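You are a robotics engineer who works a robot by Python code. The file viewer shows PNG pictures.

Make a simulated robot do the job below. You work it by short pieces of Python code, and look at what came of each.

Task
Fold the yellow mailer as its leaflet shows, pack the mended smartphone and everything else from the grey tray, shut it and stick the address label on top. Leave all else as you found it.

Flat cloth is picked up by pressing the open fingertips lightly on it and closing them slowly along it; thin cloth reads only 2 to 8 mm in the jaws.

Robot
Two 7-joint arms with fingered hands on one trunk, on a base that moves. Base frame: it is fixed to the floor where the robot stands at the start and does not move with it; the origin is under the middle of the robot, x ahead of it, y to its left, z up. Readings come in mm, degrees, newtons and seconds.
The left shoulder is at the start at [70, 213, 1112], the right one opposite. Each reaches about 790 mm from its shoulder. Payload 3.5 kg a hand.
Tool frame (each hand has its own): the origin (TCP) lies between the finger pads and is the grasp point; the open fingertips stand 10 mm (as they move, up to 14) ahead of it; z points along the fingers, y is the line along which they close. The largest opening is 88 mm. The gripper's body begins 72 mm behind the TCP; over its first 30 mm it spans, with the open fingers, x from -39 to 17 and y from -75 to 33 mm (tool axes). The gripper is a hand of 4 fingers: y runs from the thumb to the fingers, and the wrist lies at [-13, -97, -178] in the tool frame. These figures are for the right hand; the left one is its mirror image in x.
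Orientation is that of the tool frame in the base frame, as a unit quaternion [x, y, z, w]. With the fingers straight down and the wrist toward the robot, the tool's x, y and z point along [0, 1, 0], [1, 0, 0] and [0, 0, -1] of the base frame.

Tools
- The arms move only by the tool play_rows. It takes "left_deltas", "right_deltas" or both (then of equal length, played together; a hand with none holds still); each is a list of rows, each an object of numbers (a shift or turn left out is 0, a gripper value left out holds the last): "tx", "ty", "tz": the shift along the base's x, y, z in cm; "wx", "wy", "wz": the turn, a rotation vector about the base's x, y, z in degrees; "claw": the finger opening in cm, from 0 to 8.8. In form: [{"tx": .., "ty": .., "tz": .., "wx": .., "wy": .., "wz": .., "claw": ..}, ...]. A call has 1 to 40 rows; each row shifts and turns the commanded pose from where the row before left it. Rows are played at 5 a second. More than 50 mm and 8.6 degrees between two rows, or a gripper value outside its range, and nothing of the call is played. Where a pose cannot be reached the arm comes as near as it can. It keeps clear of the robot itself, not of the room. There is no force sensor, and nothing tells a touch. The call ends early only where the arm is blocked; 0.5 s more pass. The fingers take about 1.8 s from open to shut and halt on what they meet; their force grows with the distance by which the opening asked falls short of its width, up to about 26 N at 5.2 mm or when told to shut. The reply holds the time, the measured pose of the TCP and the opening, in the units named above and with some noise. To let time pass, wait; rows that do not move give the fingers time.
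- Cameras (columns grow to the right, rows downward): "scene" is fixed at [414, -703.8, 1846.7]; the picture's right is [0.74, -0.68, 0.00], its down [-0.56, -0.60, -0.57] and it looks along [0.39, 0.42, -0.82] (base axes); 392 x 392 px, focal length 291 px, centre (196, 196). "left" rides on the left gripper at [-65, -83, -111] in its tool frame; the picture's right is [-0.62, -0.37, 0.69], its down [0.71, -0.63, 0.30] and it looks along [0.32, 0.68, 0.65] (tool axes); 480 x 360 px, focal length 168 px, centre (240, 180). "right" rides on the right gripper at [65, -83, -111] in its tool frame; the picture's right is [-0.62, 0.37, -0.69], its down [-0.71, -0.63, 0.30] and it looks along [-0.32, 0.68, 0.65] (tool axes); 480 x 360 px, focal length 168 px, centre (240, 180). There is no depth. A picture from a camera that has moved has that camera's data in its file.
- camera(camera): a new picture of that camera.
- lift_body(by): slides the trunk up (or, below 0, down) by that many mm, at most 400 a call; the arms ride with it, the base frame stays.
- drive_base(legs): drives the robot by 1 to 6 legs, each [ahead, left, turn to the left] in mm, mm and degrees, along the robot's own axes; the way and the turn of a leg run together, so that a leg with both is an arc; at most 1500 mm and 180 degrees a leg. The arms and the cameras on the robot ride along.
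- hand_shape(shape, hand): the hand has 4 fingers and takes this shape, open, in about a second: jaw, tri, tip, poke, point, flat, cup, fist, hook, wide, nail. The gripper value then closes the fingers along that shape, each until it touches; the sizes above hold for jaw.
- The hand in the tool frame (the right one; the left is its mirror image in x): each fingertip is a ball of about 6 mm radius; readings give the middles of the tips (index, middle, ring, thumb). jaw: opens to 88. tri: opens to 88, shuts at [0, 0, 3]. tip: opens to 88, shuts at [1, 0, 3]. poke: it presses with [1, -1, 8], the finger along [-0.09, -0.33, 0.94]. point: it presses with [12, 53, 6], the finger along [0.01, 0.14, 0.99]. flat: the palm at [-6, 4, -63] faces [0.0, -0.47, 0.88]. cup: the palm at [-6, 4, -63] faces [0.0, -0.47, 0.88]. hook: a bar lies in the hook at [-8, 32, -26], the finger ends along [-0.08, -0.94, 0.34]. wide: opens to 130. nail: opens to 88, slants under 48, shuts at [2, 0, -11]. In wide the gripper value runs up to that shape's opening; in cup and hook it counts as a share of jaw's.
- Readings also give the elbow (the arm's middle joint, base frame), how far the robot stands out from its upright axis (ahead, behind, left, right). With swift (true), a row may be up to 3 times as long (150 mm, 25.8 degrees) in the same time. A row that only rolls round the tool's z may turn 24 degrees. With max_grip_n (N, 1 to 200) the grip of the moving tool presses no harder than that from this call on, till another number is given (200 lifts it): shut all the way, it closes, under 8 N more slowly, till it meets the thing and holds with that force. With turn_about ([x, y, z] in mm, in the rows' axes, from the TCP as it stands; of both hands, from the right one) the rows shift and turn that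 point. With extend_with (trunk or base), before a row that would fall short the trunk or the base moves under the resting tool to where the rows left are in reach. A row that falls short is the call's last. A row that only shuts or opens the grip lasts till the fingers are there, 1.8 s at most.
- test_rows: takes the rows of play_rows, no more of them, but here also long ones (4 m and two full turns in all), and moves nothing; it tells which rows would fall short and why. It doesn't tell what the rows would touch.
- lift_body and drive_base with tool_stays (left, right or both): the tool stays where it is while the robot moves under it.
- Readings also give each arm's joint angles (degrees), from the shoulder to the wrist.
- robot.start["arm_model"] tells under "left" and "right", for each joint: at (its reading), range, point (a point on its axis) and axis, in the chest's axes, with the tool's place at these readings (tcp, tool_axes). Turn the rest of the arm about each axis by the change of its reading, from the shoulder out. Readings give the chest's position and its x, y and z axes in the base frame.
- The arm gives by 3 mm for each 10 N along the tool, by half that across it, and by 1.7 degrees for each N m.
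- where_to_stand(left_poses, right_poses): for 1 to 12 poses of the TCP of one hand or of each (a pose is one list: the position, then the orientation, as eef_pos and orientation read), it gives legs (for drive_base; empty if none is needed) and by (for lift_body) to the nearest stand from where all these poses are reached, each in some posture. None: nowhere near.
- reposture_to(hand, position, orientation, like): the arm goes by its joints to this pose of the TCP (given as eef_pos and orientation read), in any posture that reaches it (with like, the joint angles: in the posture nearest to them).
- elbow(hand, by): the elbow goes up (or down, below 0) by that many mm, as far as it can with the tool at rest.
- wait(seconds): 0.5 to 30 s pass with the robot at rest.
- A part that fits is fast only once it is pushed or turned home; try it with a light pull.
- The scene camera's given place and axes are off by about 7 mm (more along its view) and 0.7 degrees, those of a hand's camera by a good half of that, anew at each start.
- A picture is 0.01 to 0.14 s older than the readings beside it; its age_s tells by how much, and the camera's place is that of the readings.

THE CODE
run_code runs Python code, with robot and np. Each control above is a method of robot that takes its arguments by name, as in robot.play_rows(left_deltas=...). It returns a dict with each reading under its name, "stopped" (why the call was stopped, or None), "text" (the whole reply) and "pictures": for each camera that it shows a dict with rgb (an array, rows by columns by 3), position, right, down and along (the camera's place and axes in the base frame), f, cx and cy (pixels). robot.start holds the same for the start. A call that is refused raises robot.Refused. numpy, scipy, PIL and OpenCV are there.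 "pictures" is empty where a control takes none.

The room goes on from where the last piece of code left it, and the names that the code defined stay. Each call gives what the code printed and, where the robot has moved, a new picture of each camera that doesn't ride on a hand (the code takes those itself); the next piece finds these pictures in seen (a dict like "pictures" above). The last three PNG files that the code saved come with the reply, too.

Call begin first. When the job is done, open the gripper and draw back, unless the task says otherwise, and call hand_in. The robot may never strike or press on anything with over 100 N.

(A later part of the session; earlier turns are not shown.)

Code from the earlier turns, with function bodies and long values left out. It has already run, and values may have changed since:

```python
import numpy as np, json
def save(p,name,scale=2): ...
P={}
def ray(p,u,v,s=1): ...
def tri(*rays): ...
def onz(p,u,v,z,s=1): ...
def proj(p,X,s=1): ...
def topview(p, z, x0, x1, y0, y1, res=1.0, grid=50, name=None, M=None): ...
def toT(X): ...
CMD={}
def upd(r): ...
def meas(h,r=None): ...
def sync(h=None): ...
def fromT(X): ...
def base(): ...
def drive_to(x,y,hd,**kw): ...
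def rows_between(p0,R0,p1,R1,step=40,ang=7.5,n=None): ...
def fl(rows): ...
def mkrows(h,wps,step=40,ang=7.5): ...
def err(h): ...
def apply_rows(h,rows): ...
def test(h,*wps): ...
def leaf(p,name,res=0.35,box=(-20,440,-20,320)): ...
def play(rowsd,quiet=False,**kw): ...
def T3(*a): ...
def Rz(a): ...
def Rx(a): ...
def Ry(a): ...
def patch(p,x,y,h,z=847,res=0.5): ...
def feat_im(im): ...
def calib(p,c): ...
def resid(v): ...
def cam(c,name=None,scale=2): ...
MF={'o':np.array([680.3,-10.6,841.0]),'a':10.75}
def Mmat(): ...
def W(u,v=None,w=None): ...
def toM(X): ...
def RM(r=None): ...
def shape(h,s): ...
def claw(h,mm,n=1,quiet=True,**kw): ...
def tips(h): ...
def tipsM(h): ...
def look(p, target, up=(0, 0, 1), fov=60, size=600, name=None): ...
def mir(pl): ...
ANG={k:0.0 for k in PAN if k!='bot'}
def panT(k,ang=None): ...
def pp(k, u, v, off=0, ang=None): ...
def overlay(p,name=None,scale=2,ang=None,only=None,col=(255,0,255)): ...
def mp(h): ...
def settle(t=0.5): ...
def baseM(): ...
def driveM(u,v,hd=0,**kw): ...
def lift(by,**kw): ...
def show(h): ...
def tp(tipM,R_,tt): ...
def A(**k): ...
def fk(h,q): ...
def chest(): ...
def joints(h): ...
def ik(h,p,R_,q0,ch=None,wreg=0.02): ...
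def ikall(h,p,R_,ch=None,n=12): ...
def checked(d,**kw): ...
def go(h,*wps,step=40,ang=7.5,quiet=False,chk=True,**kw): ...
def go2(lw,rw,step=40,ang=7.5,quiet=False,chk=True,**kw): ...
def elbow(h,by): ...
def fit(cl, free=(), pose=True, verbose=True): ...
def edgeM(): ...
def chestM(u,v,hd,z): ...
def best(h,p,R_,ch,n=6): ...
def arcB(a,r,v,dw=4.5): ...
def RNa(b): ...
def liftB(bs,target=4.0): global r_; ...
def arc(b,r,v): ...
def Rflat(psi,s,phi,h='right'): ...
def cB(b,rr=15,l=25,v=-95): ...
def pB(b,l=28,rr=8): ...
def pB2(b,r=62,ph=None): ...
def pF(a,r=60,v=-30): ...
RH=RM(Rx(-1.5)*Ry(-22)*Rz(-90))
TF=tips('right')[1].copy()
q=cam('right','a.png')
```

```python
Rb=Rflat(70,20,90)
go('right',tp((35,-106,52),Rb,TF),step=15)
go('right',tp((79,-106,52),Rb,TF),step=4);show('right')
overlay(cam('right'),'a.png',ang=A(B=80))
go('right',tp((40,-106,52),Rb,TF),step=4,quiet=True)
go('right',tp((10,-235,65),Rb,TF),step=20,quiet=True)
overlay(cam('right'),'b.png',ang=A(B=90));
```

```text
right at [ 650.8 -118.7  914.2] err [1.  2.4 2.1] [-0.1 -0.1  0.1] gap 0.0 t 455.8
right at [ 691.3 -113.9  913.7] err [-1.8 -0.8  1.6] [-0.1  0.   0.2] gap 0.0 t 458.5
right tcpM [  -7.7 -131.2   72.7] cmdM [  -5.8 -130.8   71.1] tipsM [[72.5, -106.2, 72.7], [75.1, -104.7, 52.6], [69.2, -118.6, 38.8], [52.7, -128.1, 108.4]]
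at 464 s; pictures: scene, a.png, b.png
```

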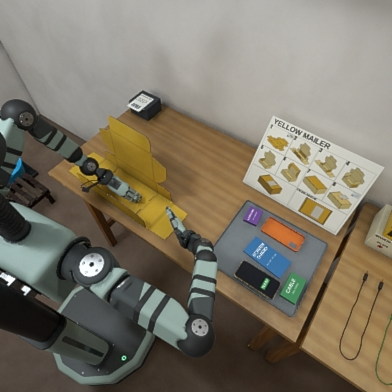

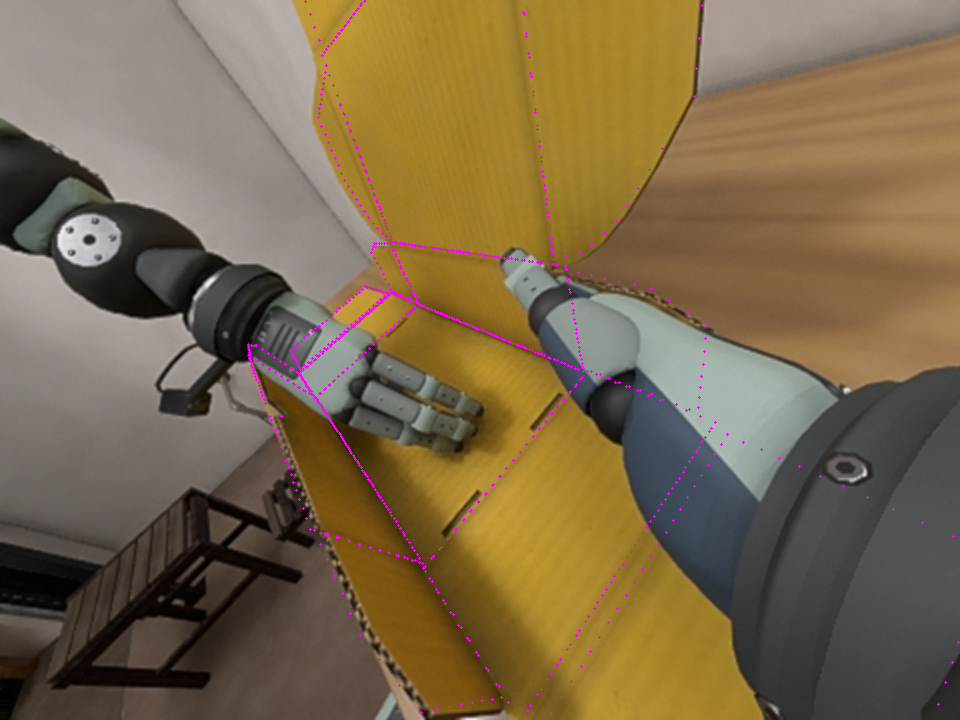

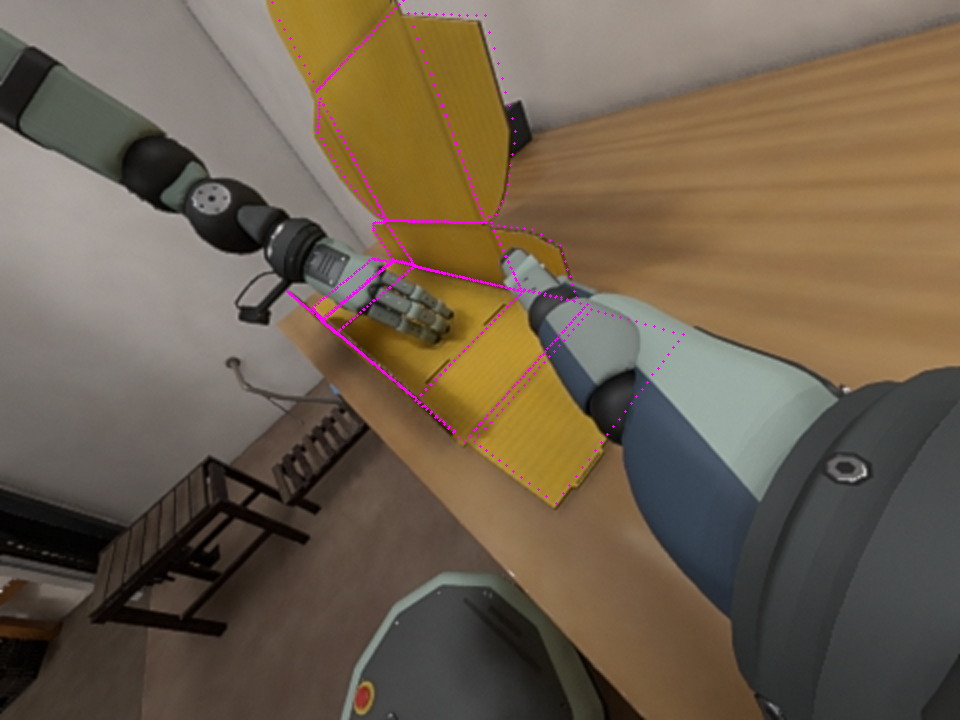

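```python
ANG.update(B=91.5,lid=-5,F=86)
shape('right','point');settle();TP=tips('right')[0].copy();print(tips('right'))
go('left',(W(-12,-30,25),None),(W(0,15,30),RM(Ry(-4)*Rz(-90)*Ry(1))),step=12,quiet=True)
go('left',(W(0,15,3),None),step=5);show('left')
def pE(k,a,yaw,h=30,d=56,pitch=-25,TT=None,side=-1):
    u=(76.5+h) if k[1]=='B' else -(76+h)
    return tp(pp(k,u,side*(116.5+d),-7,A(**{k:a})),RM(Rz(yaw)*Ry(pitch)),TP if TT is None else TT)
go('right',tp((60,-240,50),RM(Rz(95)*Ry(-25)),TP),tp((105,-215,32),RM(Rz(100)*Ry(-25)),TP),pE('eBR',-15,100),step=20)
go('right',*[pE('eBR',a,np.interp(a,[0,125],[100,82])) for a in (0,20,40,60,80,100,112,124)],step=6);show('right')
overlay(cam('left'),'a.png',ang=A(eBR=122))
go('right',*[pE('eBR',a,85) for a in (100,80,60)],step=8,quiet=True)
go('right',tp((20,-230,50),RM(Rz(85)*Ry(-25)),TP),step=20,quiet=True)
overlay(cam('left'),'b.png',ang=A(eBR=90));overlay(cam('right'),'c.png',ang=A(eBR=90));
```

```text
[[ 10.8  52.6   0. ]
 [ -8.1  -5.5 -47.5]
 [-21.8  -7.6 -51.7]
 [ 15.2  26.4 -22. ]]
left at [674.6  30.7 850.5] err [ 2.3 -0.5  6.5] [-1.3 -0.9  0.2] gap 85.7 t 471.0
left tcpM [ 2.2 14.   9.5] cmdM [ 0. 15.  3.] tipsM [[-2.2, -34.1, 6.9], [11.7, -36.0, 8.4], [25.3, -36.0, 11.8], [2.1, 64.8, 7.7]]
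right at [ 826.7 -171.8  851. ] err [-1.2  0.9  0.7] [-0.1 -0.1  0. ] gap 80.7 t 475.8
right at [ 737.  -123.   859.8] err [ 7.5 -7.5 11.4] [ 2.2  0.  -1.5] gap 80.7 t 481.7
right tcpM [  35.5 -148.5   18.8] cmdM [  29.6 -139.7    7.4] tipsM [[27.9, -102.5, 39.1], [39.2, -176.0, 58.5], [52.1, -182.0, 61.3], [22.7, -132.7, 50.4]]
at 487 s; pictures: scene, a.png, b.png, c.png
```

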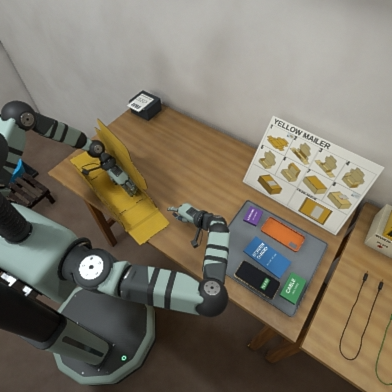

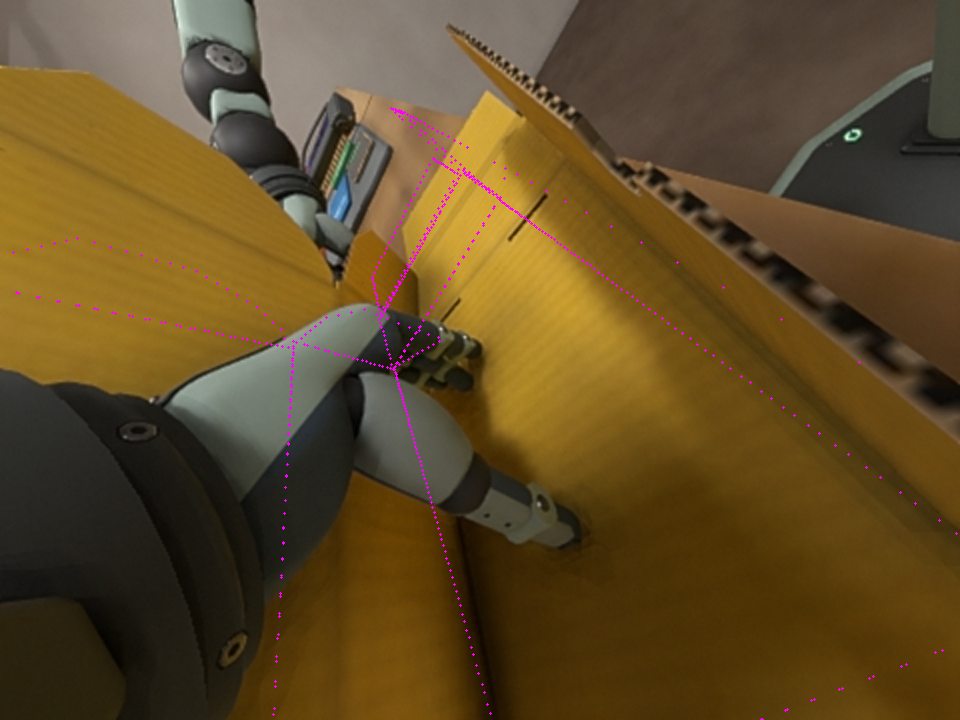

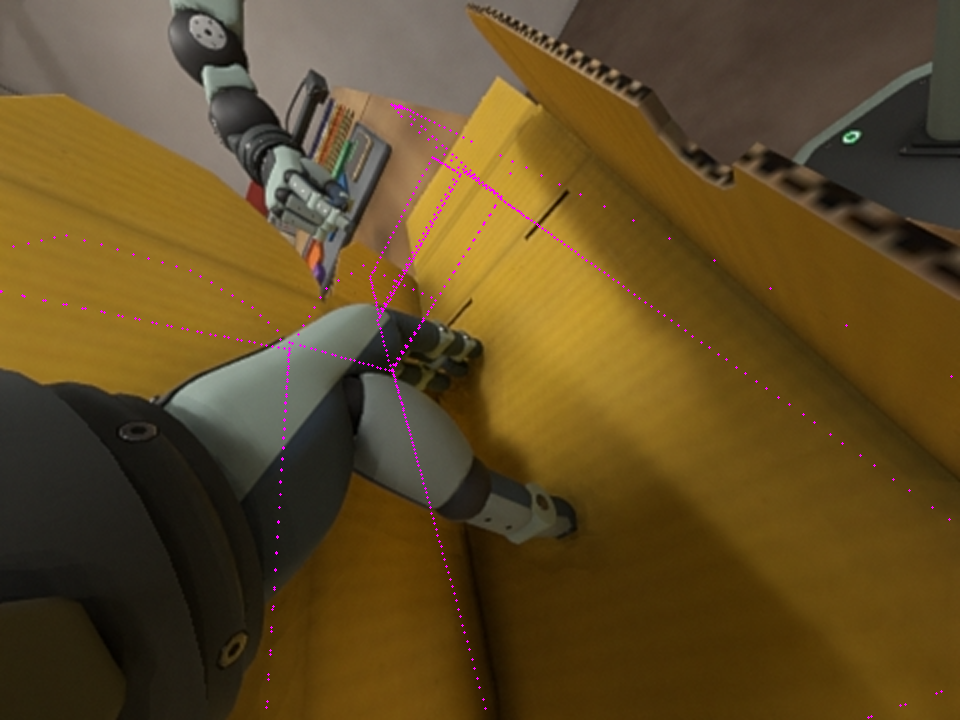

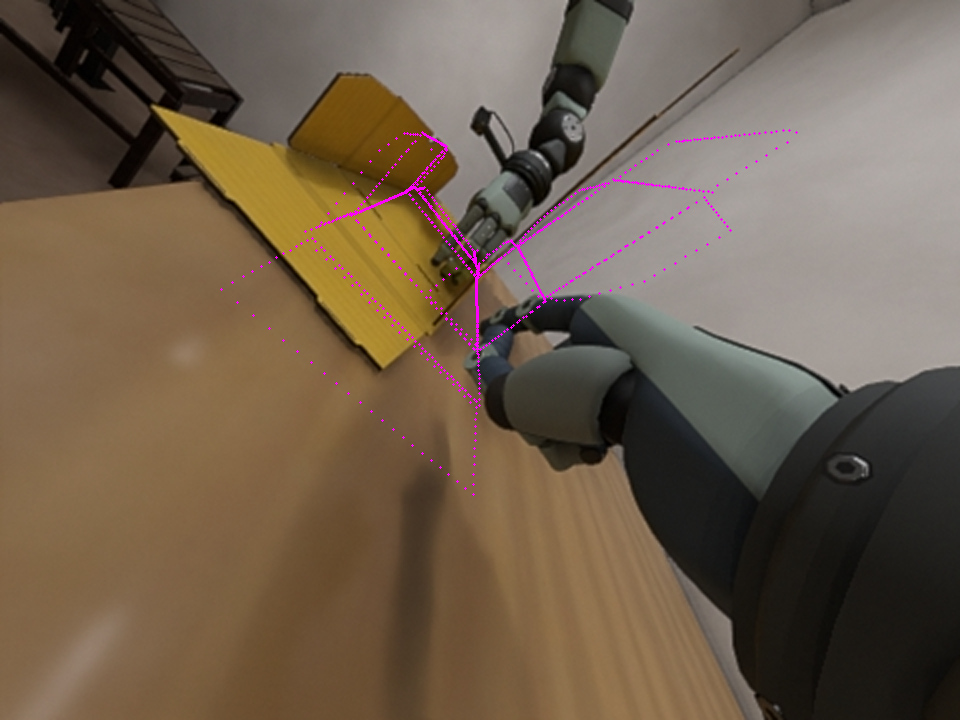

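```python
show('left');show('right')
go('left',(CMD['left'][0]+[0,0,15],None),step=5)
go('left',(W(-35,15,60),None),(W(-60,20,150),RM(Rz(-100))),step=12)
go('right',(W(-60,-330,130),RM(Rz(60))),step=25)
cam('left','a.png');cam('right','b.png');cam('scene','c.png',3);
```

```text
left tcpM [ 1.8  9.  11.2] cmdM [ 0. 15.  3.] tipsM [[-3.3, -41.1, 9.1], [11.1, -41.3, 10.1], [24.3, -40.4, 14.0], [1.8, 54.8, 8.7]]
right tcpM [  24.6 -277.4   29.5] cmdM [  26.6 -278.4   27.8] tipsM [[16.8, -228.2, 52.3], [30.5, -303.1, 70.2], [43.8, -307.9, 73.1], [10.7, -261.5, 60.6]]
left at [674.8  30.8 856.7] err [ 2.5 -0.4 -2.3] [ 0.1 -0.1  0.1] gap 80.8 t 490.5
left at [614.1  23.6 988.3] err [ 1.7 -1.6 -2.7] [0.2 0.  0.2] gap 81.8 t 494.0
right at [ 675.3 -316.6  973.2] err [-0.8  2.3  2.2] [-0.1  0.2  0. ] gap 0.0 t 496.5
at 497 s; pictures: scene, a.png, b.png, c.png
```

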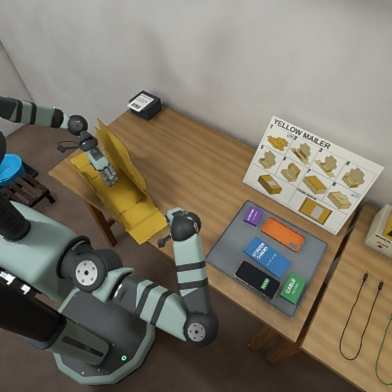

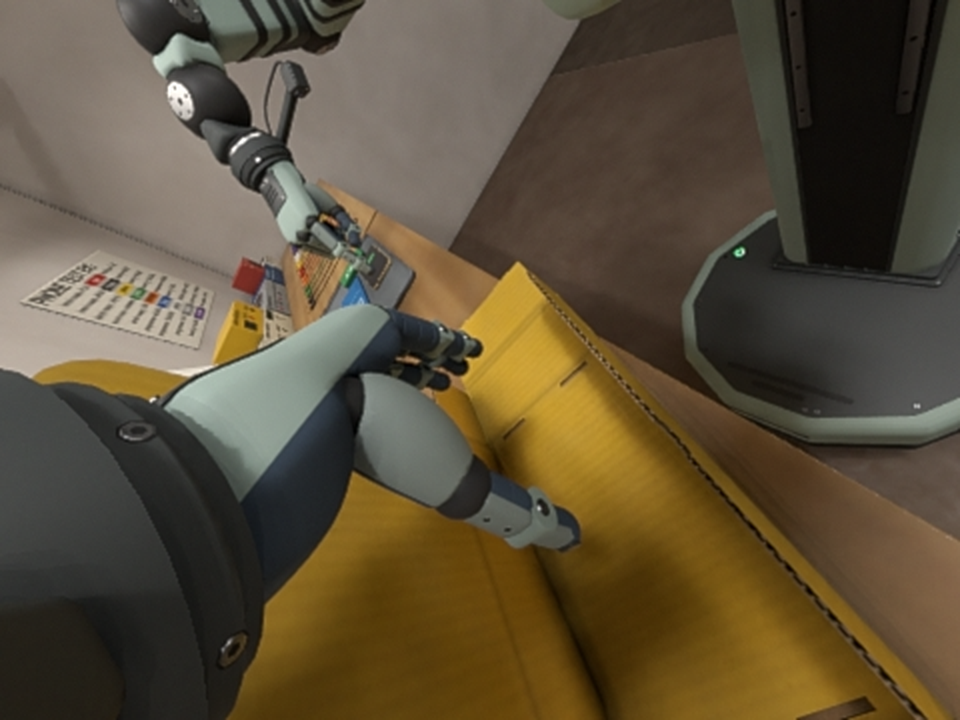

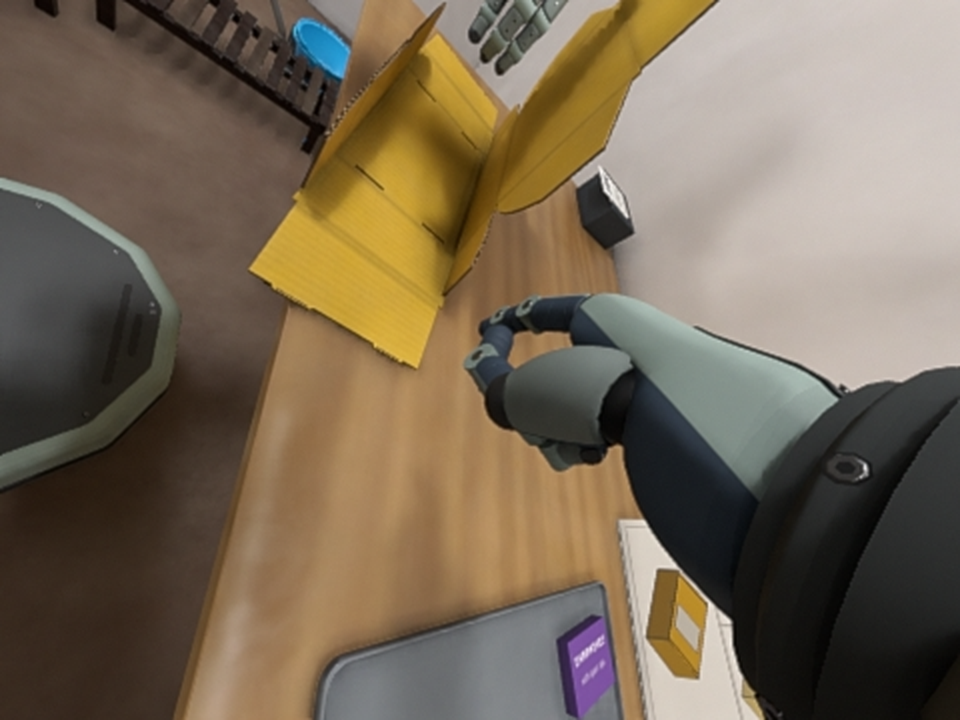

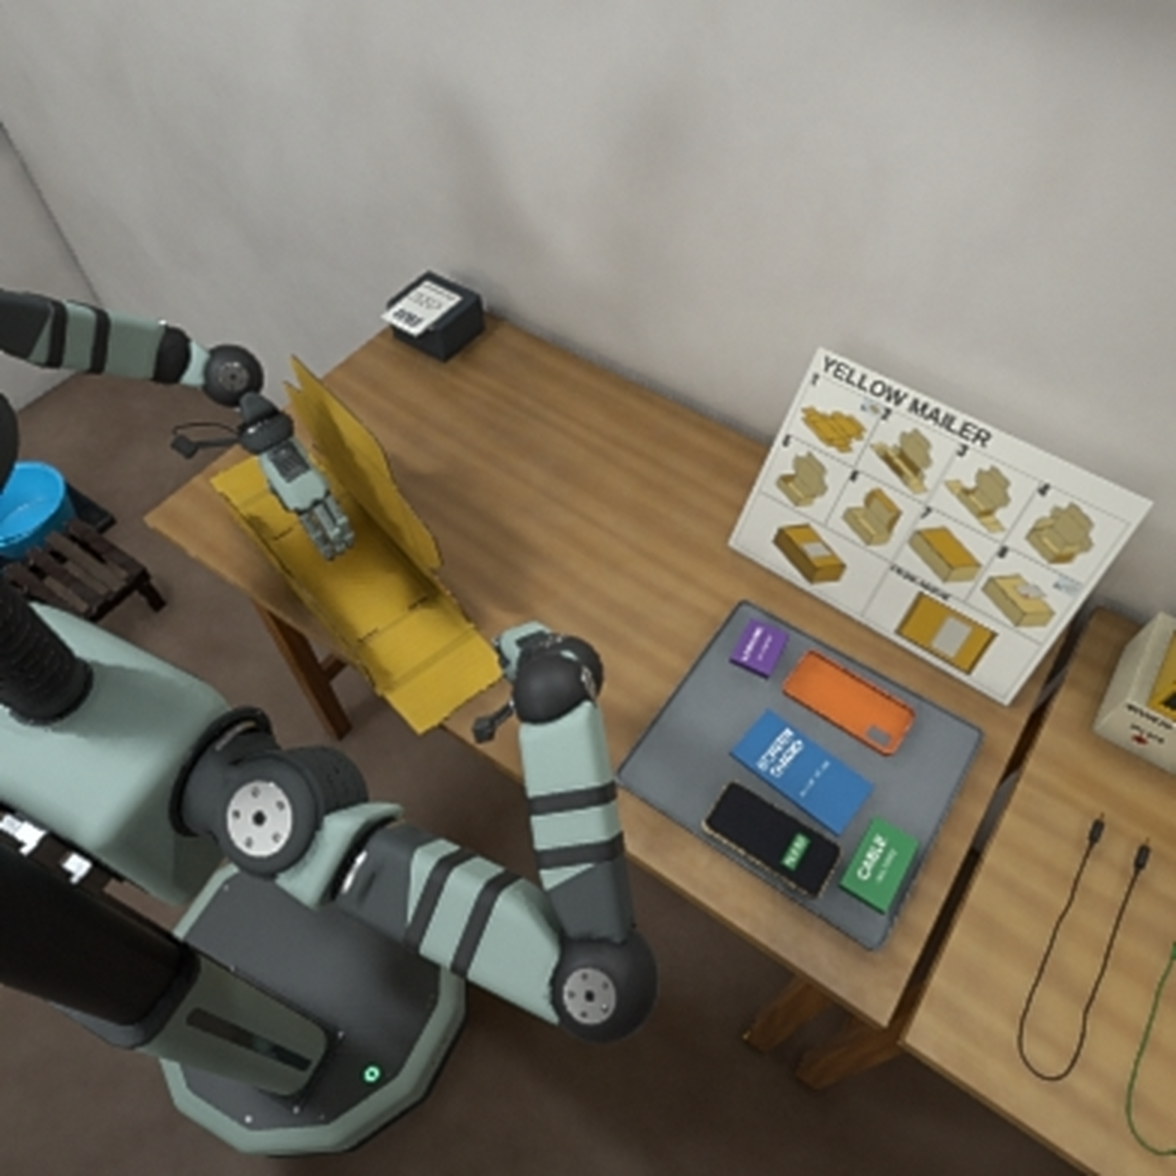

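```python
p=P['left'];q=P['right'];MF['a']=-6
fit([(p,835,710,2,'bot',-40,112.5),(p,572,373,2,'bot',-40,-112.5),(p,513,429,2,'bot',40.5,-112.5),(p,519,261,2,'IR',-70.5,-278),
(q,250,268,2,'IR',-70.5,-278),(q,418,367,2,'IR',71,-278),(q,433,232,2,'bot',40.5,-112.5),(q,370,178,2,'bot',-40,-112.5),(q,428,90,2,'bot',-40,112.5),(q,470,140,2,'bot',40.5,112.5),(q,641,70,2,'lid',302.5,-108),(q,605,148,2,'wR',273,-175),(q,499,210,2,'lid',156,-109),(q,444,4,2,'eFL',-135,188),(q,322,140,2,'eFR',-135,-188)],['F','B','lid'])
overlay(q,'b.png');print(baseM(),edgeM());show('left');show('right')
look(q,W(76,-170,30),fov=30,name='a.png');
```

```text
MF {'o': array([649.5,  49.7, 841. ]), 'a': np.float64(-1.2752279387305963)} {'F': 88.1, 'B': 95.3, 'lid': -0.1} res px [-0.8  1.   0.1  0.9  0.1  0.4 -0.4  1.5 -1.6  2.1 -1.6  1.2 -0.5  0.3 -0.6 -0.2 -1.5 -0.1 -1.1 -0.6 -0.5 -0.2  1.2 -0.3  1.2 -1.6 -0.6 -0.   1.3
 -1.2]
(array([-380.5, -222.6]), np.float64(21.975227938730594)) [[-169.0, 258.0], [-98.0, -33.0], [-27.0, -325.0]]
left tcpM [-35.6 -26.9 147.9] cmdM [-36.6 -25.3 150. ] tipsM [[-38.8, -77.2, 145.3], [-25.3, -75.4, 144.7], [-10.9, -75.4, 148.0], [-37.8, 22.6, 146.9]]
right tcpM [  34.  -365.7  132.2] cmdM [  34.8 -368.   130. ] tipsM [[39.2, -311.1, 132.3], [40.1, -373.4, 179.7], [52.5, -379.6, 183.8], [27.8, -335.8, 154.2]]
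at 497 s; pictures: b.png, a.png
```

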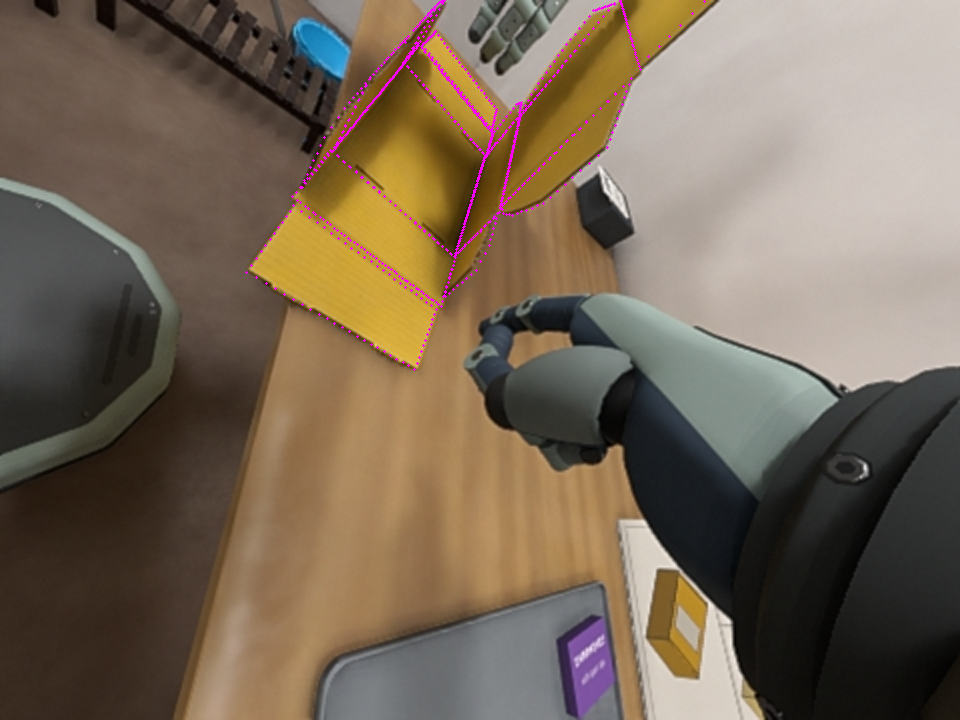

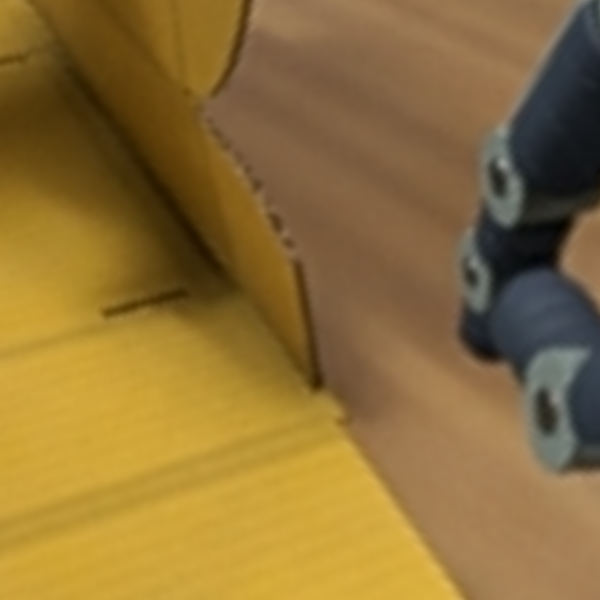

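```python
claw('left',88)
RH=RM(Ry(-8)*Rz(-90)*Ry(1))
go('left',(W(-15,0,120),RH),(W(-3,0,25),RH),step=20,quiet=True)
go('left',(W(-3,0,2),None),step=5);show('left')
TP=tips('right')[0].copy()
Rp=RM(Rz(62)*Ry(-35))
go('right',tp((0,-240,70),Rp,TP),tp((50,-106,45),Rp,TP),step=20,quiet=True)
go('right',tp((81,-106,45),Rp,TP),step=4);show('right')
overlay(cam('right'),'a.png',ang=A(B=77))
go('right',tp((50,-106,45),Rp,TP),step=5,quiet=True)
go('right',tp((20,-240,70),Rp,TP),step=20,quiet=True)
overlay(cam('right'),'b.png',ang=A(B=88));
```

```text
left at [647.1  48.9 849.7] err [ 0.6 -0.9  6.7] [-1.5 -0.5 -0.2] gap 78.4 t 503.1
left tcpM [-2.4 -0.9  8.7] cmdM [-3. -0.  2.] tipsM [[-6.9, -51.0, 6.0], [6.8, -51.2, 8.8], [20.3, -50.2, 12.8], [-2.7, 48.7, 7.0]]
right hand would fall short: row 2, 3, 4, 5, 6, 7 (row 2: joint 4 at its end (1 is at the shoulder); short by 8.0 mm and 2.0 degrees; another posture of the arm reaches the last pose; with extend_with the robot looks for a place from which the rows are in reach)
right fingertips at the last pose, as now bent (base frame): [[696.0, -56.0, 887.0], [677.0, -132.0, 892.0], [686.0, -142.0, 894.0], [677.0, -85.0, 889.0]]
Traceback (most recent call last):
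  File "code76", line 8, in <module>
    go('right',tp((0,-240,70),Rp,TP),tp((50,-106,45),Rp,TP),step=20,quiet=True)
    ~~^^^^^^^^^^^^^^^^^^^^^^^^^^^^^^^^^^^^^^^^^^^^^^^^^^^^^^^^^^^^^^^^^^^^^^^^^
  File "code20", line 36, in go
    if chk: checked({h:rows[i:i+40]})
            ~~~~~~~^^^^^^^^^^^^^^^^^^
  File "code20", line 32, in checked
    print(r['text']);raise RuntimeError('not in reach; nothing moved')
                     ^^^^^^^^^^^^^^^^^^^^^^^^^^^^^^^^^^^^^^^^^^^^^^^^^
RuntimeError: not in reach; nothing moved
at 503 s; pictures: scene
```

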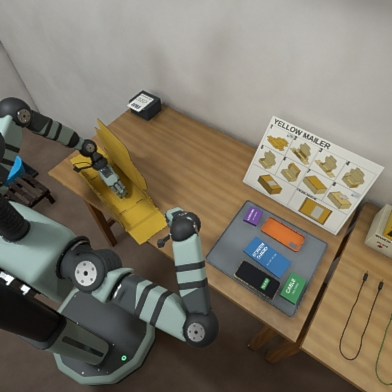

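```python
go('left',(W(-8,0,30),None),step=8,quiet=True)
driveM(-450,-90,8,tool_stays='left');settle(1);sync();show('left');show('right')
go('left',(W(-3,0,20),RH),step=8,quiet=True)
go('left',(W(-3,0,2),None),step=5);show('left')
Rp=RM(Rz(66)*Ry(-35))
go('right',tp((0,-240,70),Rp,TP),tp((50,-106,45),Rp,TP),step=20,quiet=True)
go('right',tp((81,-106,45),Rp,TP),step=4);show('right')
overlay(cam('right'),'a.png',ang=A(B=77))
go('right',tp((50,-106,45),Rp,TP),step=5,quiet=True)
go('right',tp((20,-240,70),Rp,TP),step=20,quiet=True)
overlay(cam('right'),'b.png',ang=A(B=88));
```

```text
base [197.4 -33.3   7.3] None
baseM (array([-450.1,  -93.2]), np.float64(8.575227938730595))
left tcpM [-7.2 -3.3 26.6] cmdM [-7.2 -3.3 26.6] tipsM [[-12.1, -51.6, 22.8], [2.8, -53.8, 22.6], [15.9, -52.5, 29.1], [-7.9, 46.3, 26.2]]
right tcpM [ -82.7 -331.9  131.2] cmdM [ -82.7 -331.9  131.2] tipsM [[-64.4, -280.2, 131.1], [-78.7, -340.6, 178.7], [-68.2, -349.6, 183.0], [-81.5, -301.3, 153.0]]
left at [646.7  49.  850.8] err [ 0.2 -0.8  7.8] [-0.9 -0.6  0.1] gap 85.0 t 516.0
left tcpM [-2.8 -0.8  9.8] cmdM [-3.  0.  2.] tipsM [[-7.2, -50.9, 6.9], [6.9, -51.3, 9.0], [20.1, -50.0, 13.5], [-3.3, 48.8, 8.6]]
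right at [ 720.1 -103.8  855.6] err [-0.2 -1.1  0.5] [-0.  -0.2  0.3] gap 0.0 t 522.3
right tcpM [  74.  -151.9   14.6] cmdM [  74.2 -150.8   14.1] tipsM [[80.5, -107.1, 45.5], [68.5, -184.3, 50.3], [78.8, -194.4, 53.7], [63.6, -137.6, 47.7]]
at 527 s; pictures: scene, a.png, b.png
```

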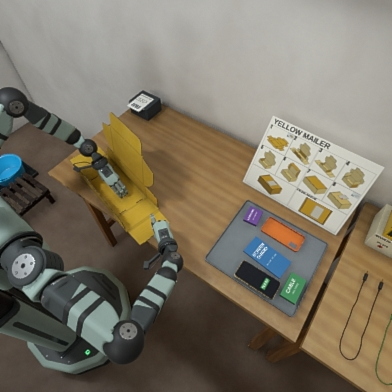

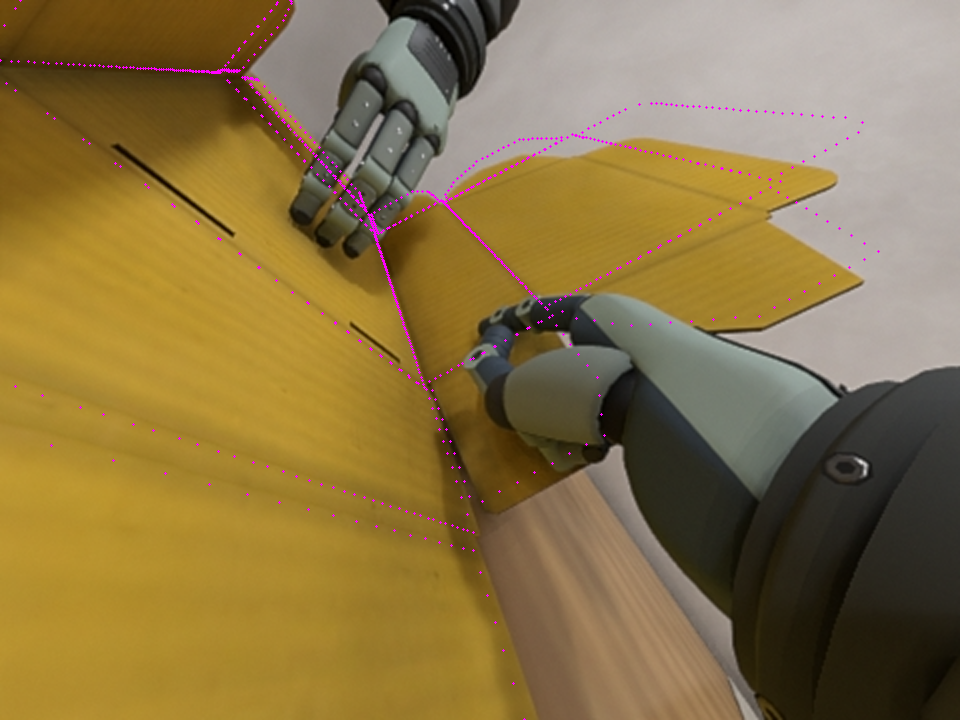

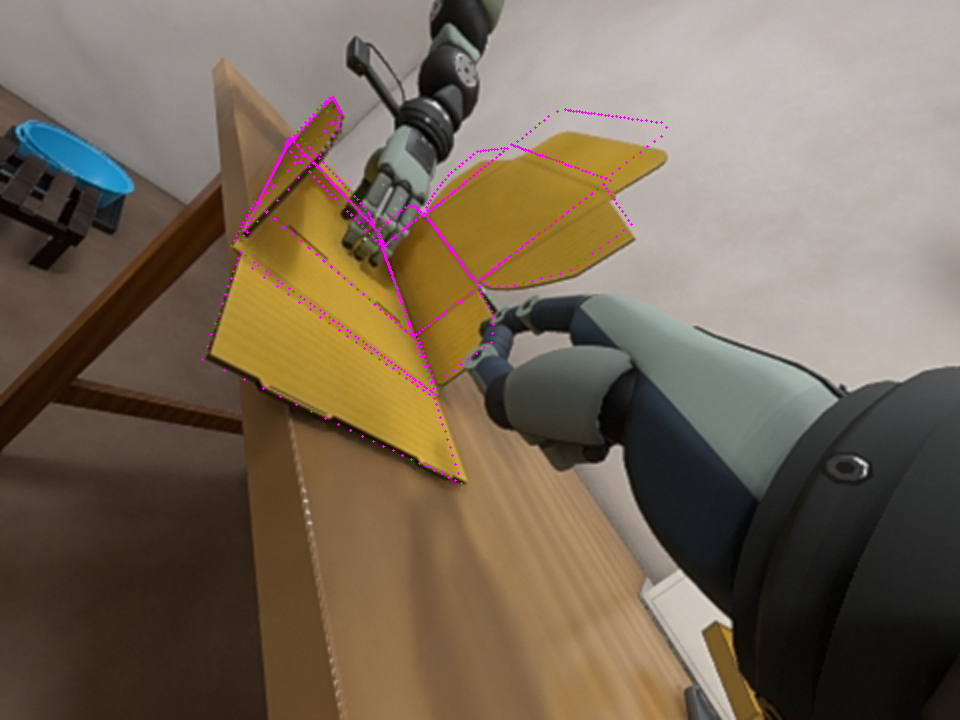

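```python
ANG.update(B=87,lid=-8)
def RE(a,y0=108,y1=85,l0=15,l1=0,pitch=-15):
    return RM(Ry(np.interp(a,[0,70],[l0,l1]))*Rz(np.interp(a,[0,125],[y0,y1]))*Ry(pitch))
def pE(k,a,R_,h=10,d=56,TT=None,side=-1):
    u=(76.5+h) if k[1]=='B' else -(76+h)
    c=pp(k,u,side*(116.5+d),-6.5,A(**{k:a}));c[2]=h+1
    return tp(c,R_,TP if TT is None else TT)
go('right',tp((60,-245,45),RE(0),TP),tp((108,-215,25),RE(0),TP),pE('eBR',-15,RE(0)),step=15)
for a in (5,15,25,35):
    go('right',pE('eBR',a,RE(a)),step=3,quiet=True);print(a,tipsM('right')[0],err('right')[0])
overlay(cam('left'),'a.png',ang=A(eBR=35));overlay(cam('right'),'b.png',ang=A(eBR=35));
```

```text
right hand would fall short: row 12 (row 12: the arm is stretched; short by 10.0 mm and 0.0 degrees; another posture of the arm reaches the last pose; with extend_with the robot looks for a place from which the rows are in reach)
right fingertips at the last pose, as now bent (base frame): [[744.0, -121.0, 852.0], [789.0, -182.0, 872.0], [803.0, -181.0, 873.0], [753.0, -152.0, 864.0]]
Traceback (most recent call last):
  File "code78", line 9, in <module>
    go('right',tp((60,-245,45),RE(0),TP),tp((108,-215,25),RE(0),TP),pE('eBR',-15,RE(0)),step=15)
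    ~~^^^^^^^^^^^^^^^^^^^^^^^^^^^^^^^^^^^^^^^^^^^^^^^^^^^^^^^^^^^^^^^^^^^^^^^^^^^^^^^^^^^^^^^^^^
  File "code20", line 36, in go
    if chk: checked({h:rows[i:i+40]})
            ~~~~~~~^^^^^^^^^^^^^^^^^^
  File "code20", line 32, in checked
    print(r['text']);raise RuntimeError('not in reach; nothing moved')
                     ^^^^^^^^^^^^^^^^^^^^^^^^^^^^^^^^^^^^^^^^^^^^^^^^^
RuntimeError: not in reach; nothing moved
at 527 s; pictures: scene
```

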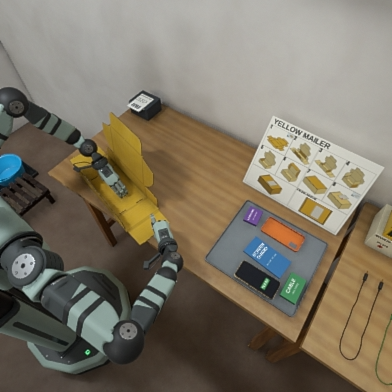

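```python
def RE(a,y0=98,y1=85,l0=14,l1=0,pitch=-12):
    return RM(Ry(np.interp(a,[0,70],[l0,l1]))*Rz(np.interp(a,[0,125],[y0,y1]))*Ry(pitch))
go('right',tp((60,-245,45),RE(0),TP),tp((103,-212,25),RE(0),TP),pE('eBR',-13,RE(0)),step=15)
for a in (5,15,25,35):
    go('right',pE('eBR',a,RE(a)),step=3,quiet=True);print(a,tipsM('right')[0],err('right')[0])
overlay(cam('left'),'a.png',ang=A(eBR=35));overlay(cam('right'),'b.png',ang=A(eBR=35));
```

```text
right at [ 756.8 -171.8  837.6] err [0.4 0.6 1.2] [ 0.2 -0.1 -0.1] gap 80.8 t 530.6
5 [  80.5 -172.6   12.4] [1.  0.6 1.4]
15 [  72.7 -173.5   10.5] [2.5 0.4 0.4]
25 [  62.6 -170.3   10. ] [1.5 1.2 0. ]
35 [  51.7 -168.3   10. ] [ 1.5 -1.5  0.8]
at 536 s; pictures: scene, a.png, b.png
```

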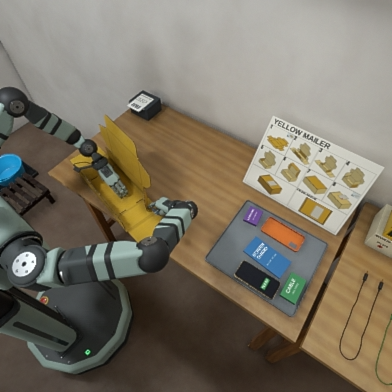

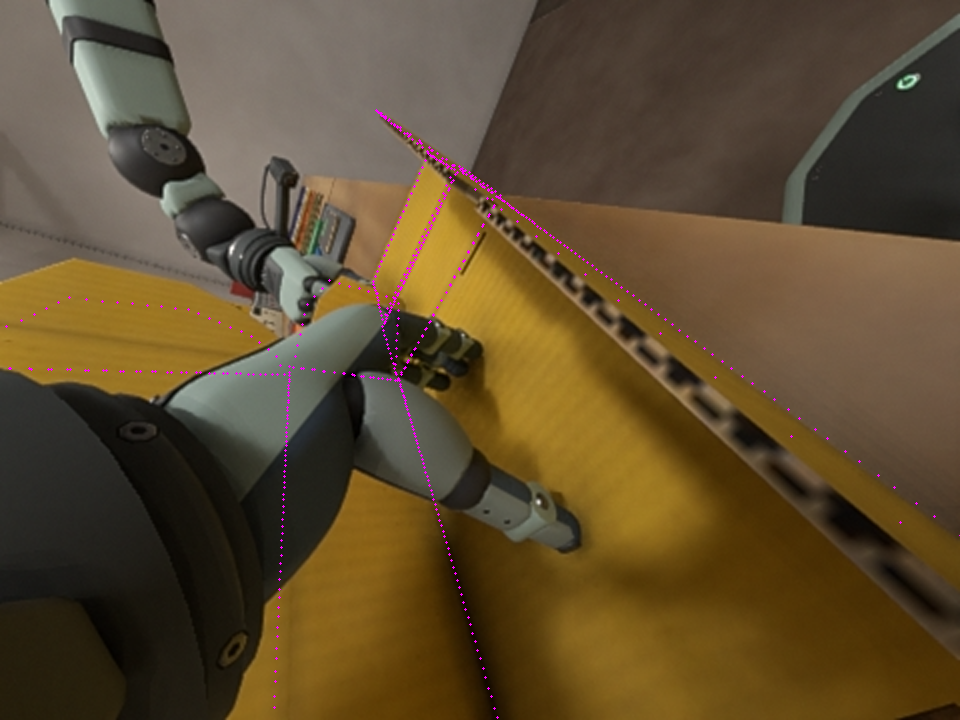

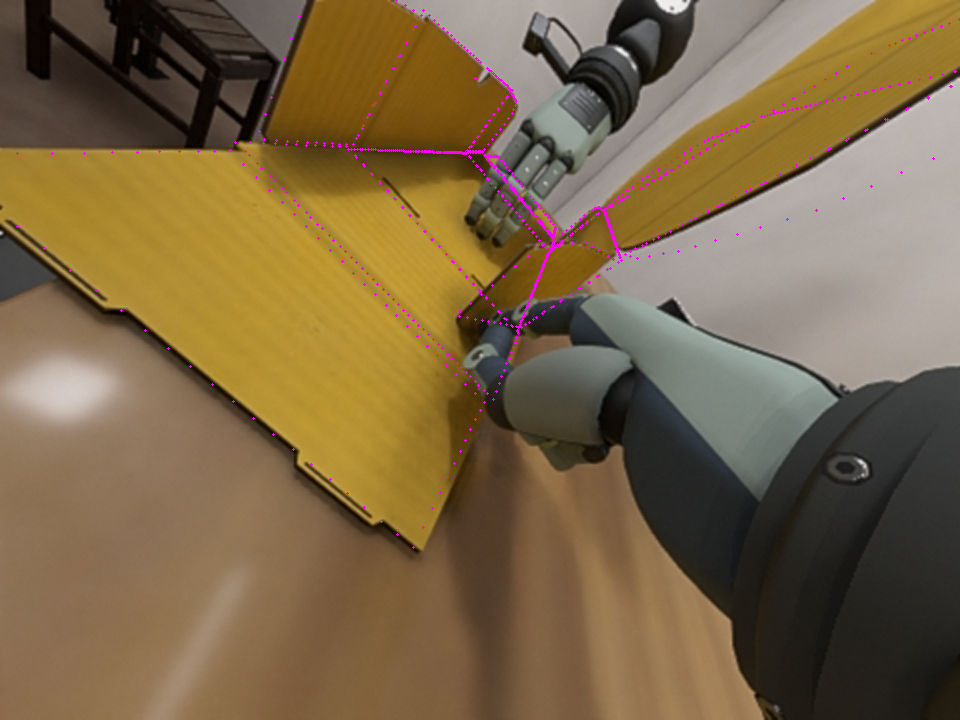

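```python
def sweep(h,k,angs,Rf_,lim=5,step=4,**kw):
    b0=None
    for a in angs:
        go(h,pE(k,a,Rf_(a),**kw),step=step,quiet=True);e=err(h)[0];print(a,tipsM(h)[0],e)
        if np.linalg.norm(e)>lim: print('large deflection: stop');return False
    return True
ok=sweep('right','eBR',(50,65,80,95,110,120,127),RE,lim=6)
overlay(cam('left'),'a.png',ang=A(eBR=125))
if ok:
    go('right',*[pE('eBR',a,RE(a)) for a in (105,85,65)],step=6,quiet=True)
    go('right',tp((20,-215,40),RE(100),TP),step=20,quiet=True)
overlay(cam('left'),'b.png',ang=A(eBR=90));overlay(cam('right'),'c.png',ang=A(eBR=90));
```

```text
50 [  39.5 -157.1   13.5] [2.  0.3 1.9]
65 [  30.6 -147.9   11. ] [1.7 0.  0. ]
80 [  24.8 -132.1   13.7] [ 2.  -0.2  2.3]
95 [  22.  -122.3   11. ] [ 0.4 -1.1  1.1]
110 [  22.9 -102.9   12.6] [1.  1.6 2.4]
120 [ 24.2 -95.2  11.8] [-0.8  0.1  1.5]
127 [ 28.  -88.3  13.3] [-0.8  0.2  2.1]
at 549 s; pictures: scene, a.png, b.png, c.png
```

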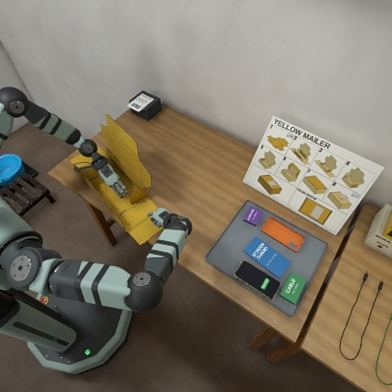

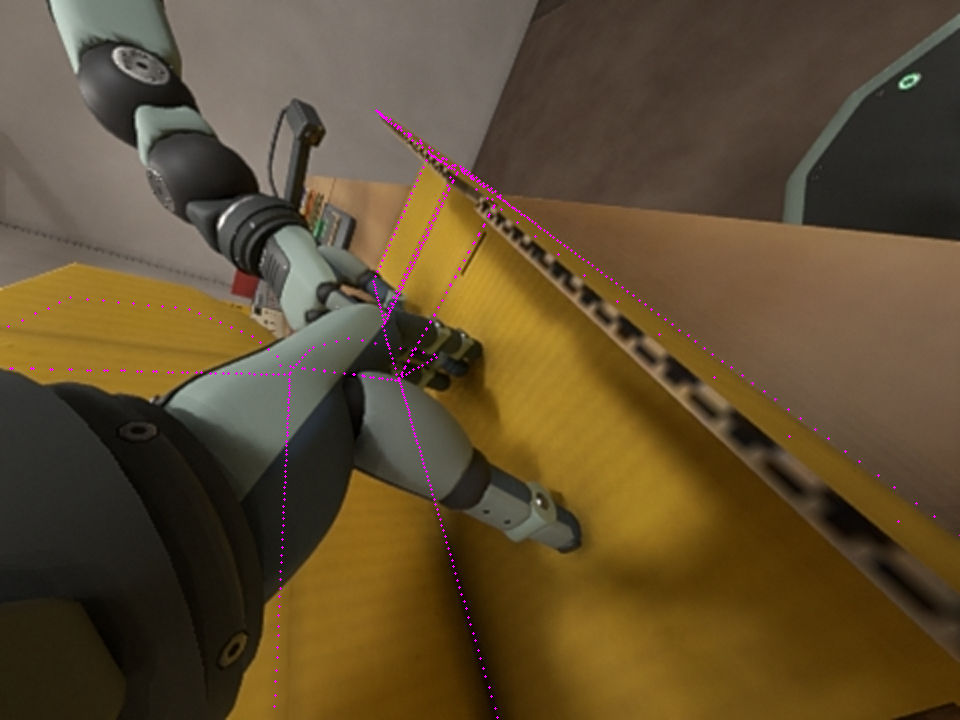

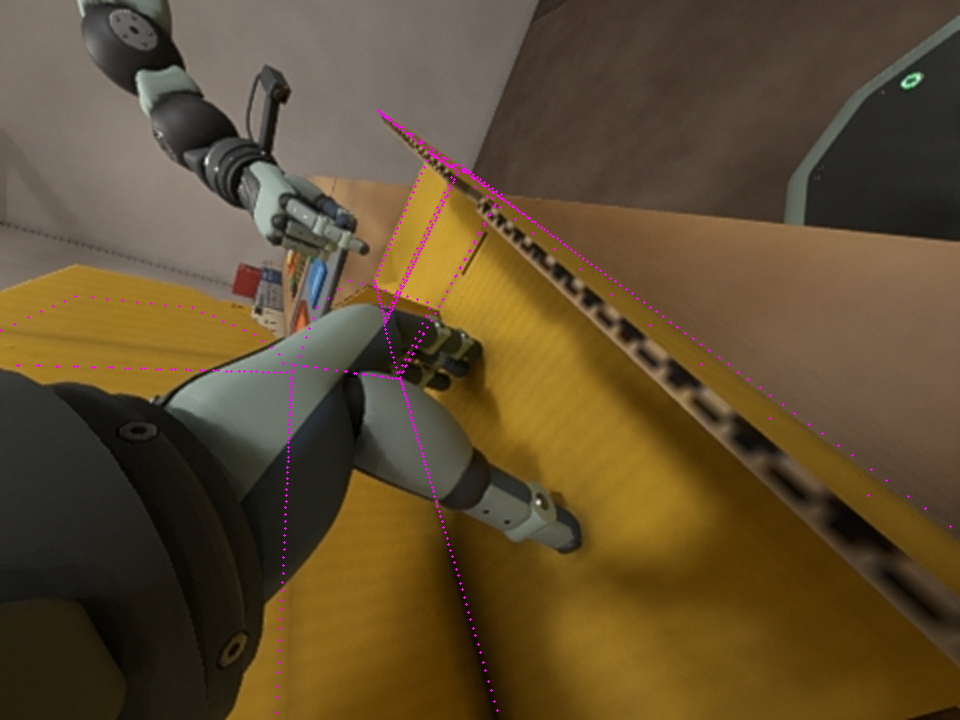

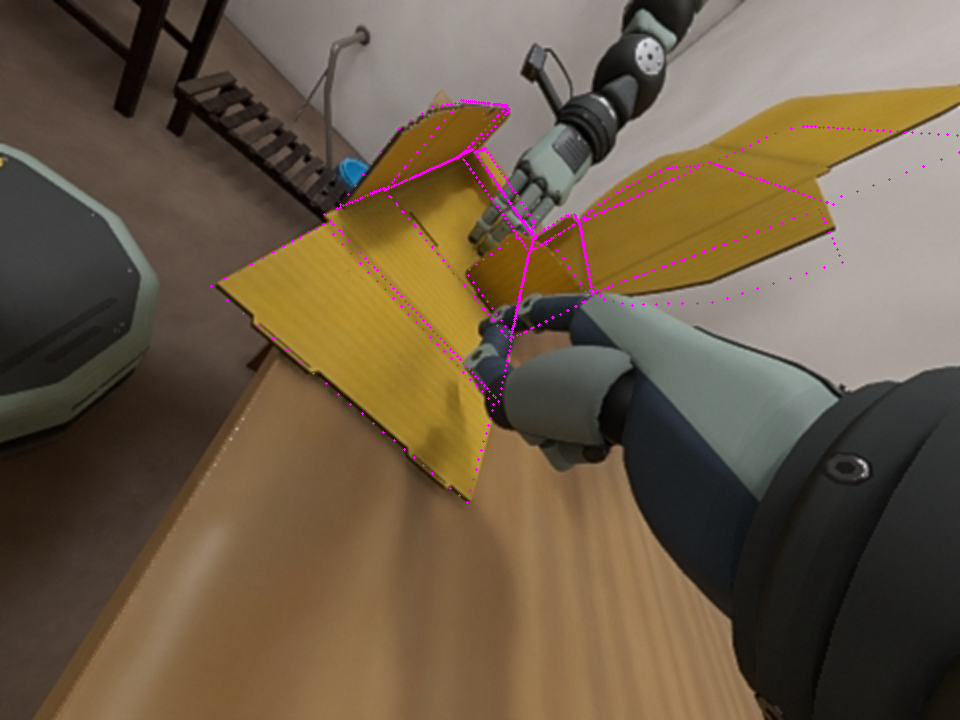

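```python
ANG.update(eBR=90,B=89.5,lid=-4,F=88)
def RF(a): return RM(Ry(np.interp(a,[0,70],[-10,0]))*Rz(np.interp(a,[0,125],[74,92]))*Ry(-18))
go('right',tp((-50,-245,50),RF(0),TP),tp((-105,-215,25),RF(0),TP),pE('eFR',-13,RF(0),d=58),step=15)
ok=sweep('right','eFR',(5,20,35),RF,lim=6,d=58)
overlay(cam('left'),'a.png',ang=A(eFR=35));overlay(cam('right'),'b.png',ang=A(eFR=35));
```

```text
right at [ 550.5 -171.6  836.5] err [1.2 0.2 1.4] [ 0.2 -0.2  0.3] gap 80.6 t 552.9
5 [ -76.5 -174.6   10.7] [ 1.7  0.6 -0.3]
20 [ -63.  -173.8   11.4] [-0.4 -0.2  1.4]
35 [ -45.3 -169.7    8.3] [ 1.9 -1.1 -0.9]
at 558 s; pictures: scene, a.png, b.png
```

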